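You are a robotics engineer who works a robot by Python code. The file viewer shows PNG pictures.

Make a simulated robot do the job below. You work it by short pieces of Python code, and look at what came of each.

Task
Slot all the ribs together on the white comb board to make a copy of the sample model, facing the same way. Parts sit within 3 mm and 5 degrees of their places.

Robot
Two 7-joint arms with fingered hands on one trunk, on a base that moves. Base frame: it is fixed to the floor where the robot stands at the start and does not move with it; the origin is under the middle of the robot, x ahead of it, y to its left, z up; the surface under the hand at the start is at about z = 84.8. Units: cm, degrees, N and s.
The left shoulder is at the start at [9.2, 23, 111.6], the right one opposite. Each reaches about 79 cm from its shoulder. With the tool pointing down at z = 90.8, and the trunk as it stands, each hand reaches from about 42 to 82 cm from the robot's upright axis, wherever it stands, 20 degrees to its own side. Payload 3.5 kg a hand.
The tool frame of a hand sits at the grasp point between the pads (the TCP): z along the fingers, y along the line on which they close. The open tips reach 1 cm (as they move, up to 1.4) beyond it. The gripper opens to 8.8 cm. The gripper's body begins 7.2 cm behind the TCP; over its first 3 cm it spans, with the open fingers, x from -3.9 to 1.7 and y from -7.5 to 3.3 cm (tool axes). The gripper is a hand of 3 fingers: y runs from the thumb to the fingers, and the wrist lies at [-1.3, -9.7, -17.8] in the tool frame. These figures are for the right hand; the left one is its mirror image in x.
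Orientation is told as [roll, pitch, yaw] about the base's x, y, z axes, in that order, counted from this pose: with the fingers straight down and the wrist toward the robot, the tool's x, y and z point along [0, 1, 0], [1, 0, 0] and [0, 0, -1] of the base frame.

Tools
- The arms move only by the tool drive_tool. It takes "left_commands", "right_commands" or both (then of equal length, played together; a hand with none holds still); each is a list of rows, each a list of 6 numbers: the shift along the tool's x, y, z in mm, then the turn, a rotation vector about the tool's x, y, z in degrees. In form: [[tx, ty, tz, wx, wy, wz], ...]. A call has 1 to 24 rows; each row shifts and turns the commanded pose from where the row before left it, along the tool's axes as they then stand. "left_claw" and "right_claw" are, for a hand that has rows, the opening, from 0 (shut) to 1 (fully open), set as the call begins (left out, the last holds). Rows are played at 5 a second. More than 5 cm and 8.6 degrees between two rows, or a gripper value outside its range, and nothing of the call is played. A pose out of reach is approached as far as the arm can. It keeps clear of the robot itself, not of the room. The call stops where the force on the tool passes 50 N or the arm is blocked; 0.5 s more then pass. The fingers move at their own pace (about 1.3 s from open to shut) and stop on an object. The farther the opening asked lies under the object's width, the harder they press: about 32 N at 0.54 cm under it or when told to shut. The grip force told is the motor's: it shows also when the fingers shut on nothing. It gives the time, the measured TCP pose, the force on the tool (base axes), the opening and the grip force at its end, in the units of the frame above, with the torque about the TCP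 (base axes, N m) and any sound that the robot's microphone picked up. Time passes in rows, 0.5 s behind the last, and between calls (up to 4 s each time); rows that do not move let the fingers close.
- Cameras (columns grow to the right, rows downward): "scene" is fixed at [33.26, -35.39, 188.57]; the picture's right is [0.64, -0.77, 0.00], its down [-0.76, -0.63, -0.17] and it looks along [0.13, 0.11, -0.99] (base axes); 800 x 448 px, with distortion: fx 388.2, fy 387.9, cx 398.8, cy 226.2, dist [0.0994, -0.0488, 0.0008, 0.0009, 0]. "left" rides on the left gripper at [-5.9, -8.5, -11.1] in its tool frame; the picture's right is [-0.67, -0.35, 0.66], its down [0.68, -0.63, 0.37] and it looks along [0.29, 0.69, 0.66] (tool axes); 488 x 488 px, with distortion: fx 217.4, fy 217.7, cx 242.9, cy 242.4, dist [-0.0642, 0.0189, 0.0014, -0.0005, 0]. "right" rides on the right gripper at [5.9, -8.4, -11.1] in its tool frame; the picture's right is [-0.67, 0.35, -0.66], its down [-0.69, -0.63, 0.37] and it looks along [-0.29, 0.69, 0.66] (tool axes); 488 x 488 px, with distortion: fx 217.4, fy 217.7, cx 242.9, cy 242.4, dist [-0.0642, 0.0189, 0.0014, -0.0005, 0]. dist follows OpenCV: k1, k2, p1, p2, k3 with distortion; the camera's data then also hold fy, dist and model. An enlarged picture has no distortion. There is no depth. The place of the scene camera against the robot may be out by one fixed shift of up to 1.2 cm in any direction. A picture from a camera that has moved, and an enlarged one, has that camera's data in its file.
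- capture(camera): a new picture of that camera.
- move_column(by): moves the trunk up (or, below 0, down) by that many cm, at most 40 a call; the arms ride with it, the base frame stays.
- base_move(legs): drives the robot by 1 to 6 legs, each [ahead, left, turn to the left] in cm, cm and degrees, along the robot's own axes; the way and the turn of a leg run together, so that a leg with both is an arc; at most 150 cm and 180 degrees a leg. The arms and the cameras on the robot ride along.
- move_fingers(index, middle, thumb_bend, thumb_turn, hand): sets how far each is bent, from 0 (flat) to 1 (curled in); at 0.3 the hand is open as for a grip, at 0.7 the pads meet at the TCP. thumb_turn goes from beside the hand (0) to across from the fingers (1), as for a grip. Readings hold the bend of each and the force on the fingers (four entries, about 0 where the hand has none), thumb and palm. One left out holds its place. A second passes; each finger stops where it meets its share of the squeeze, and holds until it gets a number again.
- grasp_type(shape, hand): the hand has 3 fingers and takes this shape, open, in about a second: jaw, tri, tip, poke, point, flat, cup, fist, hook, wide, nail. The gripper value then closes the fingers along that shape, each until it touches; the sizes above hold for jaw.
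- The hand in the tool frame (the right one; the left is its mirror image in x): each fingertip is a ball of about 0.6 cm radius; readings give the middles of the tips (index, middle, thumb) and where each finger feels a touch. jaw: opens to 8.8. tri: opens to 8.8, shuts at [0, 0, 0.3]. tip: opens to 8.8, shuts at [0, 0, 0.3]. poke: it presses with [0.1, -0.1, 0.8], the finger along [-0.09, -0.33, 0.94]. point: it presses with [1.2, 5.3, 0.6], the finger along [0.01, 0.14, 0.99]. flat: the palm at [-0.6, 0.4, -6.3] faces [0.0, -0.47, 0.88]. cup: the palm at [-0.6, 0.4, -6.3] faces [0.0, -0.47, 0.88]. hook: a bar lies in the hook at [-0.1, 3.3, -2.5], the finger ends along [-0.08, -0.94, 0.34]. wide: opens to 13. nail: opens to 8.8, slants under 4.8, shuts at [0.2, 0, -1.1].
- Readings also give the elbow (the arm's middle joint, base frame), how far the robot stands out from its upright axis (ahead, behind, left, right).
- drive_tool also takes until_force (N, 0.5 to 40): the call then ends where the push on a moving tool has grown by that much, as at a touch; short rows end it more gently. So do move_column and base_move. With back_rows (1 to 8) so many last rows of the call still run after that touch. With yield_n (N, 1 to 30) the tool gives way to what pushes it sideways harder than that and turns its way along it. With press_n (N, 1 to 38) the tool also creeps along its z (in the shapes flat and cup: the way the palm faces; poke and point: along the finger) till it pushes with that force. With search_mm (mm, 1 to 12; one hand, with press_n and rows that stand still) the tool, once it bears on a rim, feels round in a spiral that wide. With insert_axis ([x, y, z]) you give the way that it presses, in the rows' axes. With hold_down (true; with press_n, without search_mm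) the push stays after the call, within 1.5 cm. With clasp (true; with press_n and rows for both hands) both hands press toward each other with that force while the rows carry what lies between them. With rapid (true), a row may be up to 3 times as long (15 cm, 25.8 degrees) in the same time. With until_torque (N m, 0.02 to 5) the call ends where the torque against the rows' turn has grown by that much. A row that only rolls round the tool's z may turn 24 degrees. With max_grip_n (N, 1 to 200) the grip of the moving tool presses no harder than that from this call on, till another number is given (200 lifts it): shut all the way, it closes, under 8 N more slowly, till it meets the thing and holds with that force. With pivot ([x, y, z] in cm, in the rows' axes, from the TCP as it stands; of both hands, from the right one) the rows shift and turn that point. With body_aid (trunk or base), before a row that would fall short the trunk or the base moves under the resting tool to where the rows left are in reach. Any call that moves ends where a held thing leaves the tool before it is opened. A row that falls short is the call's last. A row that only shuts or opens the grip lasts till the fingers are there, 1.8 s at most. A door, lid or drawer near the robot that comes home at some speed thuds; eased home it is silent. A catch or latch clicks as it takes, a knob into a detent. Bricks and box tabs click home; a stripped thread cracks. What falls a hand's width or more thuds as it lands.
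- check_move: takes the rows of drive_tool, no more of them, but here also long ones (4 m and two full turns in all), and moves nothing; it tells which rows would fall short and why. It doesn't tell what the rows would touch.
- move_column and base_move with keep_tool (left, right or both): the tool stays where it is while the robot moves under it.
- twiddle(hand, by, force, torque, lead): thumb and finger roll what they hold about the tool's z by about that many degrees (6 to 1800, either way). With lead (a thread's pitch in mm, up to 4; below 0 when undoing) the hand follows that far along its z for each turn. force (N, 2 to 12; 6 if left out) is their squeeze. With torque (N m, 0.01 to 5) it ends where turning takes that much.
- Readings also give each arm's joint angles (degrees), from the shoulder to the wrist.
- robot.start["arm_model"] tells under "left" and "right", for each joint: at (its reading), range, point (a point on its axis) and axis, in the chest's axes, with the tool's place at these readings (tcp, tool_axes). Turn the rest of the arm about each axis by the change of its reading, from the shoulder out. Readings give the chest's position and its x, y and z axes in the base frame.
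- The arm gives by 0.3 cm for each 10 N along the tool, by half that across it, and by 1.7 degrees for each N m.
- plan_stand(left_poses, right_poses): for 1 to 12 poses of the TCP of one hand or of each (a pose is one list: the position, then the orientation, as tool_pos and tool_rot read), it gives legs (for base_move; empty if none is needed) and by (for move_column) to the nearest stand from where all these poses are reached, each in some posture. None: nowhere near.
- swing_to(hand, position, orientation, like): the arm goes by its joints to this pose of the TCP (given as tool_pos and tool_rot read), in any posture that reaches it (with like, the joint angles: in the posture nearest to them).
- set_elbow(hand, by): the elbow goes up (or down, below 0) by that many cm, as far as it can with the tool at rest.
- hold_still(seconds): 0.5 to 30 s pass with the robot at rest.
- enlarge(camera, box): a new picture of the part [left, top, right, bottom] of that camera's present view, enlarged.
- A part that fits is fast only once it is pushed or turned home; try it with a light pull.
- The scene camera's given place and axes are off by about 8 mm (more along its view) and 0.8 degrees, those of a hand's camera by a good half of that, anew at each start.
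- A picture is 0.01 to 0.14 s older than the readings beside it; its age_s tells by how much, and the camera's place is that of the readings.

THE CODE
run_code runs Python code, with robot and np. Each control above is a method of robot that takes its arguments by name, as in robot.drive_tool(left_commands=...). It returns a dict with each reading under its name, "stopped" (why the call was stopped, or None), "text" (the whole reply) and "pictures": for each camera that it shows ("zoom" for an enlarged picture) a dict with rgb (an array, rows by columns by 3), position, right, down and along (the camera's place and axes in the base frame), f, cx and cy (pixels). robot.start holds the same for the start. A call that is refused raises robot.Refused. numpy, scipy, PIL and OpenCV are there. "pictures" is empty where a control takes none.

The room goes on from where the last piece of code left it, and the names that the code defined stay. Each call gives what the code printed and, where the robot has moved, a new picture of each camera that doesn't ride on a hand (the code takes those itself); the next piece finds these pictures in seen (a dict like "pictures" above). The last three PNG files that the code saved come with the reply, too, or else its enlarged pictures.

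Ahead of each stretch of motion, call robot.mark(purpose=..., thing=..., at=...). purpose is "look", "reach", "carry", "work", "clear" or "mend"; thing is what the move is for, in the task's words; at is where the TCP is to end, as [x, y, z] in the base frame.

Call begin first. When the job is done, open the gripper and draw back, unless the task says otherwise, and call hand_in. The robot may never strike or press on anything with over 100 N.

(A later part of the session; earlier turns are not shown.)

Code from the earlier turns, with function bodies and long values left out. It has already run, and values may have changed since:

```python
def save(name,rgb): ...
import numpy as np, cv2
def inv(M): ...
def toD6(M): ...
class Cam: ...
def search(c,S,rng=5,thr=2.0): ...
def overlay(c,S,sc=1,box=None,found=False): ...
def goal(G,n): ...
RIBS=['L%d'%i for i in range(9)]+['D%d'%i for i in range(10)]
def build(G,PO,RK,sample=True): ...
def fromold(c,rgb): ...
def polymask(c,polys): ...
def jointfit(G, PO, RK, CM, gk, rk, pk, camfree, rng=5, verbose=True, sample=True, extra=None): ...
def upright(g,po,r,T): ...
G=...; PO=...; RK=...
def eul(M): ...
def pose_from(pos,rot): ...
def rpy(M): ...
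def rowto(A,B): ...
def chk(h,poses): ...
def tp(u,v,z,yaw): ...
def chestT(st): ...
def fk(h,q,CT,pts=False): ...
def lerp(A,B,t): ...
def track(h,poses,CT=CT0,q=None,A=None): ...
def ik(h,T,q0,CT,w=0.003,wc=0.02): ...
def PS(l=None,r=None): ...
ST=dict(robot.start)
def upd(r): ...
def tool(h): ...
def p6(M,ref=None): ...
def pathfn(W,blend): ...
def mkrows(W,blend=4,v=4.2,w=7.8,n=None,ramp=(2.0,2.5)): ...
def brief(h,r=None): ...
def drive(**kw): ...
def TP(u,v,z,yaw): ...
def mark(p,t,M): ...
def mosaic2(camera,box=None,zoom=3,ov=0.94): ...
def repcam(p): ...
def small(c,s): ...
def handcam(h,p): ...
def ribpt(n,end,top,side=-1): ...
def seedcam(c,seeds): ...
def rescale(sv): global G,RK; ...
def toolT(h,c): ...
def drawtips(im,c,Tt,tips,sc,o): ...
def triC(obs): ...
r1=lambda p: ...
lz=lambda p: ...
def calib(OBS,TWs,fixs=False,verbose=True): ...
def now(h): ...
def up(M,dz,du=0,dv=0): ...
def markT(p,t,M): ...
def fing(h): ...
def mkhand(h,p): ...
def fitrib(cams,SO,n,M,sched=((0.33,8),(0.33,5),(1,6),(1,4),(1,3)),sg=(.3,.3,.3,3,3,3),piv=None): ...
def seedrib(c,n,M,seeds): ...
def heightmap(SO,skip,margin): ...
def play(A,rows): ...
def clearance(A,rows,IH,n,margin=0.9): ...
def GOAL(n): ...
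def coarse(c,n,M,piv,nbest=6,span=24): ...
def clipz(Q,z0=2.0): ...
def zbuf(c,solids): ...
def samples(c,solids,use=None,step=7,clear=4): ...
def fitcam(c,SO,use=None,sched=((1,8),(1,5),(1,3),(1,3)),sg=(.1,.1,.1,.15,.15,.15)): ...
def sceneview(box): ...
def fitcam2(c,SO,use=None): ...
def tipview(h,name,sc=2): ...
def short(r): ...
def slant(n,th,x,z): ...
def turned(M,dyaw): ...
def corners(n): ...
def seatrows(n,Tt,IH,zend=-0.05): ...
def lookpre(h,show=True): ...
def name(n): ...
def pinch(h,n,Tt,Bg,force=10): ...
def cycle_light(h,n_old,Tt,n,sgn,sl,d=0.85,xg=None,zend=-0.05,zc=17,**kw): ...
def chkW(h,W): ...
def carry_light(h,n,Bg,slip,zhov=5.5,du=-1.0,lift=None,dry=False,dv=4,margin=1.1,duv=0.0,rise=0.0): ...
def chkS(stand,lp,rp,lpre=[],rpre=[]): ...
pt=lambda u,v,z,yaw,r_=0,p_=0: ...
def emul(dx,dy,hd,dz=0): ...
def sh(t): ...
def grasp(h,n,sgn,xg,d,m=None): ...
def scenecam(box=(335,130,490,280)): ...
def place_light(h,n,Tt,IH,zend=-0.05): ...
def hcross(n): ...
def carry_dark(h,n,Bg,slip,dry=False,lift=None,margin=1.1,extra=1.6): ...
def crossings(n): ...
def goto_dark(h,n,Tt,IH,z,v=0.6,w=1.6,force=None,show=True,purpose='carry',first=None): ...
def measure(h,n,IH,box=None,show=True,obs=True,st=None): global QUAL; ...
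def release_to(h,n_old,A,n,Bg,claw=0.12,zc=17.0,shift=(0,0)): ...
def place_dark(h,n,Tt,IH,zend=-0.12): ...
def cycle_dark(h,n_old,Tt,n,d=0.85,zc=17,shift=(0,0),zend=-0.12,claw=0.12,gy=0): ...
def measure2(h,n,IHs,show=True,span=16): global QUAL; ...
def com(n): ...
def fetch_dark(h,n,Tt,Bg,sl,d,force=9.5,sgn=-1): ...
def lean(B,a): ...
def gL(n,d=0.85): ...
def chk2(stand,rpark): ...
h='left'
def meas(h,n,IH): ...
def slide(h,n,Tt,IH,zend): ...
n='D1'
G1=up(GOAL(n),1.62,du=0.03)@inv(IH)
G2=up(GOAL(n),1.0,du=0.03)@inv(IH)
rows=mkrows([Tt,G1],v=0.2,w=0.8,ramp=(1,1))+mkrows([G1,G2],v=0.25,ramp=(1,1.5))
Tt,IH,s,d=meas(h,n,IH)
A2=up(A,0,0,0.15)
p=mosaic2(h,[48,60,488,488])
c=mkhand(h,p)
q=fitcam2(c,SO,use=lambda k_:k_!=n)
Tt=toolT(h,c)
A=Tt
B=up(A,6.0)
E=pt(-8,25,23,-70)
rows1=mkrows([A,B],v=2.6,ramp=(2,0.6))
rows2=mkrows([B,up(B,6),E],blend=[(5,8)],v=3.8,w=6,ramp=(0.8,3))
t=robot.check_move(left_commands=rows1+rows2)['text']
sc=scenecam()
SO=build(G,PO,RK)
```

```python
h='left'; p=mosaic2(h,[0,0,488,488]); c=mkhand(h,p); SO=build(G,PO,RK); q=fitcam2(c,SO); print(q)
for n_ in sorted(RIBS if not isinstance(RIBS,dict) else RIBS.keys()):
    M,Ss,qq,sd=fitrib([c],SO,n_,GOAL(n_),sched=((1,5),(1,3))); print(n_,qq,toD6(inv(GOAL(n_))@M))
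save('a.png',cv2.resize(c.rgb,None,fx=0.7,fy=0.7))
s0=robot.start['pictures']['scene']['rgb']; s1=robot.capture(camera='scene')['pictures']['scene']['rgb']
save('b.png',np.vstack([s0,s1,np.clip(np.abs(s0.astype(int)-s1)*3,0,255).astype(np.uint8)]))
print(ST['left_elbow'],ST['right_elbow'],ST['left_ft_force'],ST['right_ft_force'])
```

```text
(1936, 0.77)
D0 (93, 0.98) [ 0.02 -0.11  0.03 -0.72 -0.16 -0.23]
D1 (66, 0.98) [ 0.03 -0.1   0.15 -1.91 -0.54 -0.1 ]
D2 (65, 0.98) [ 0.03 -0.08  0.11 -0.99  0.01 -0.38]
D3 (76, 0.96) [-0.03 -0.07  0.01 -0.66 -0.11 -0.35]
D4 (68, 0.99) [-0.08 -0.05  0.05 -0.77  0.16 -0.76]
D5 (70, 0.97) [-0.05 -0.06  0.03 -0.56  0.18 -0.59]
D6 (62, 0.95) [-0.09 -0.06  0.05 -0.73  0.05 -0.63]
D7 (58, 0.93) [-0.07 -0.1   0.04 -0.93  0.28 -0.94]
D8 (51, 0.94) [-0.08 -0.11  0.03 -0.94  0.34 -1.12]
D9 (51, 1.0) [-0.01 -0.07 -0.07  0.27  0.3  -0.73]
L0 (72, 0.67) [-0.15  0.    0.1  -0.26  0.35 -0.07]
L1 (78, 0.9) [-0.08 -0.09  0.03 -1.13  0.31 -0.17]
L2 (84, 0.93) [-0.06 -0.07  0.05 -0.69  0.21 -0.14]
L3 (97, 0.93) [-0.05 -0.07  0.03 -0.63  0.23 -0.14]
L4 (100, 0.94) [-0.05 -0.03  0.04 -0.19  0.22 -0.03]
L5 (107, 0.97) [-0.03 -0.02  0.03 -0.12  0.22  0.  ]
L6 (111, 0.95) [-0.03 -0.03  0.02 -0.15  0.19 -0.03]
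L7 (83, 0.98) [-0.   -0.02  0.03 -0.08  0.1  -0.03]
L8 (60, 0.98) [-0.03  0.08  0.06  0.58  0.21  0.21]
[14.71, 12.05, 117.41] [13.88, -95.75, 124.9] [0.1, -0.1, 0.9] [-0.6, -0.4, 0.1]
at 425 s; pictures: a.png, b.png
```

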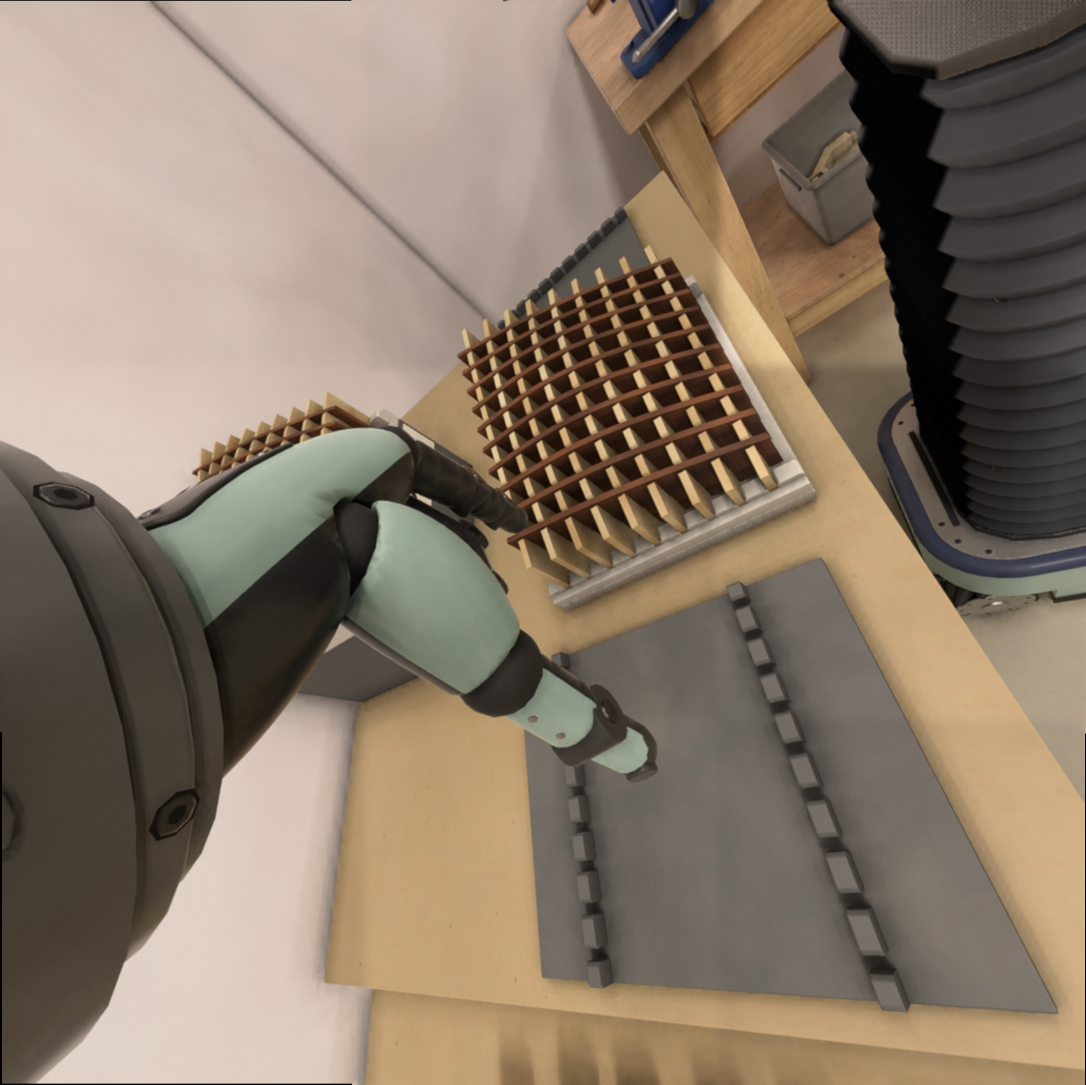

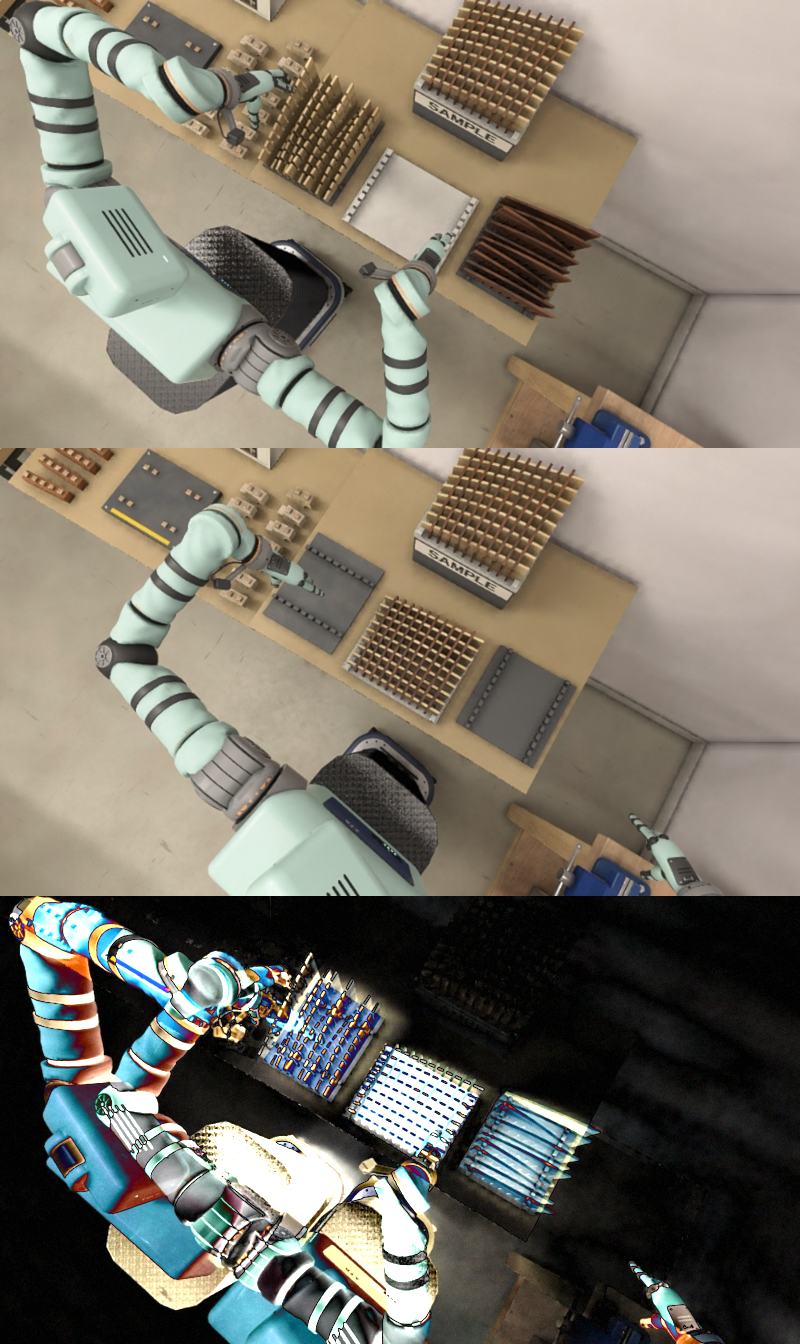

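Request:
hand_in()

```text
Handed in.
```

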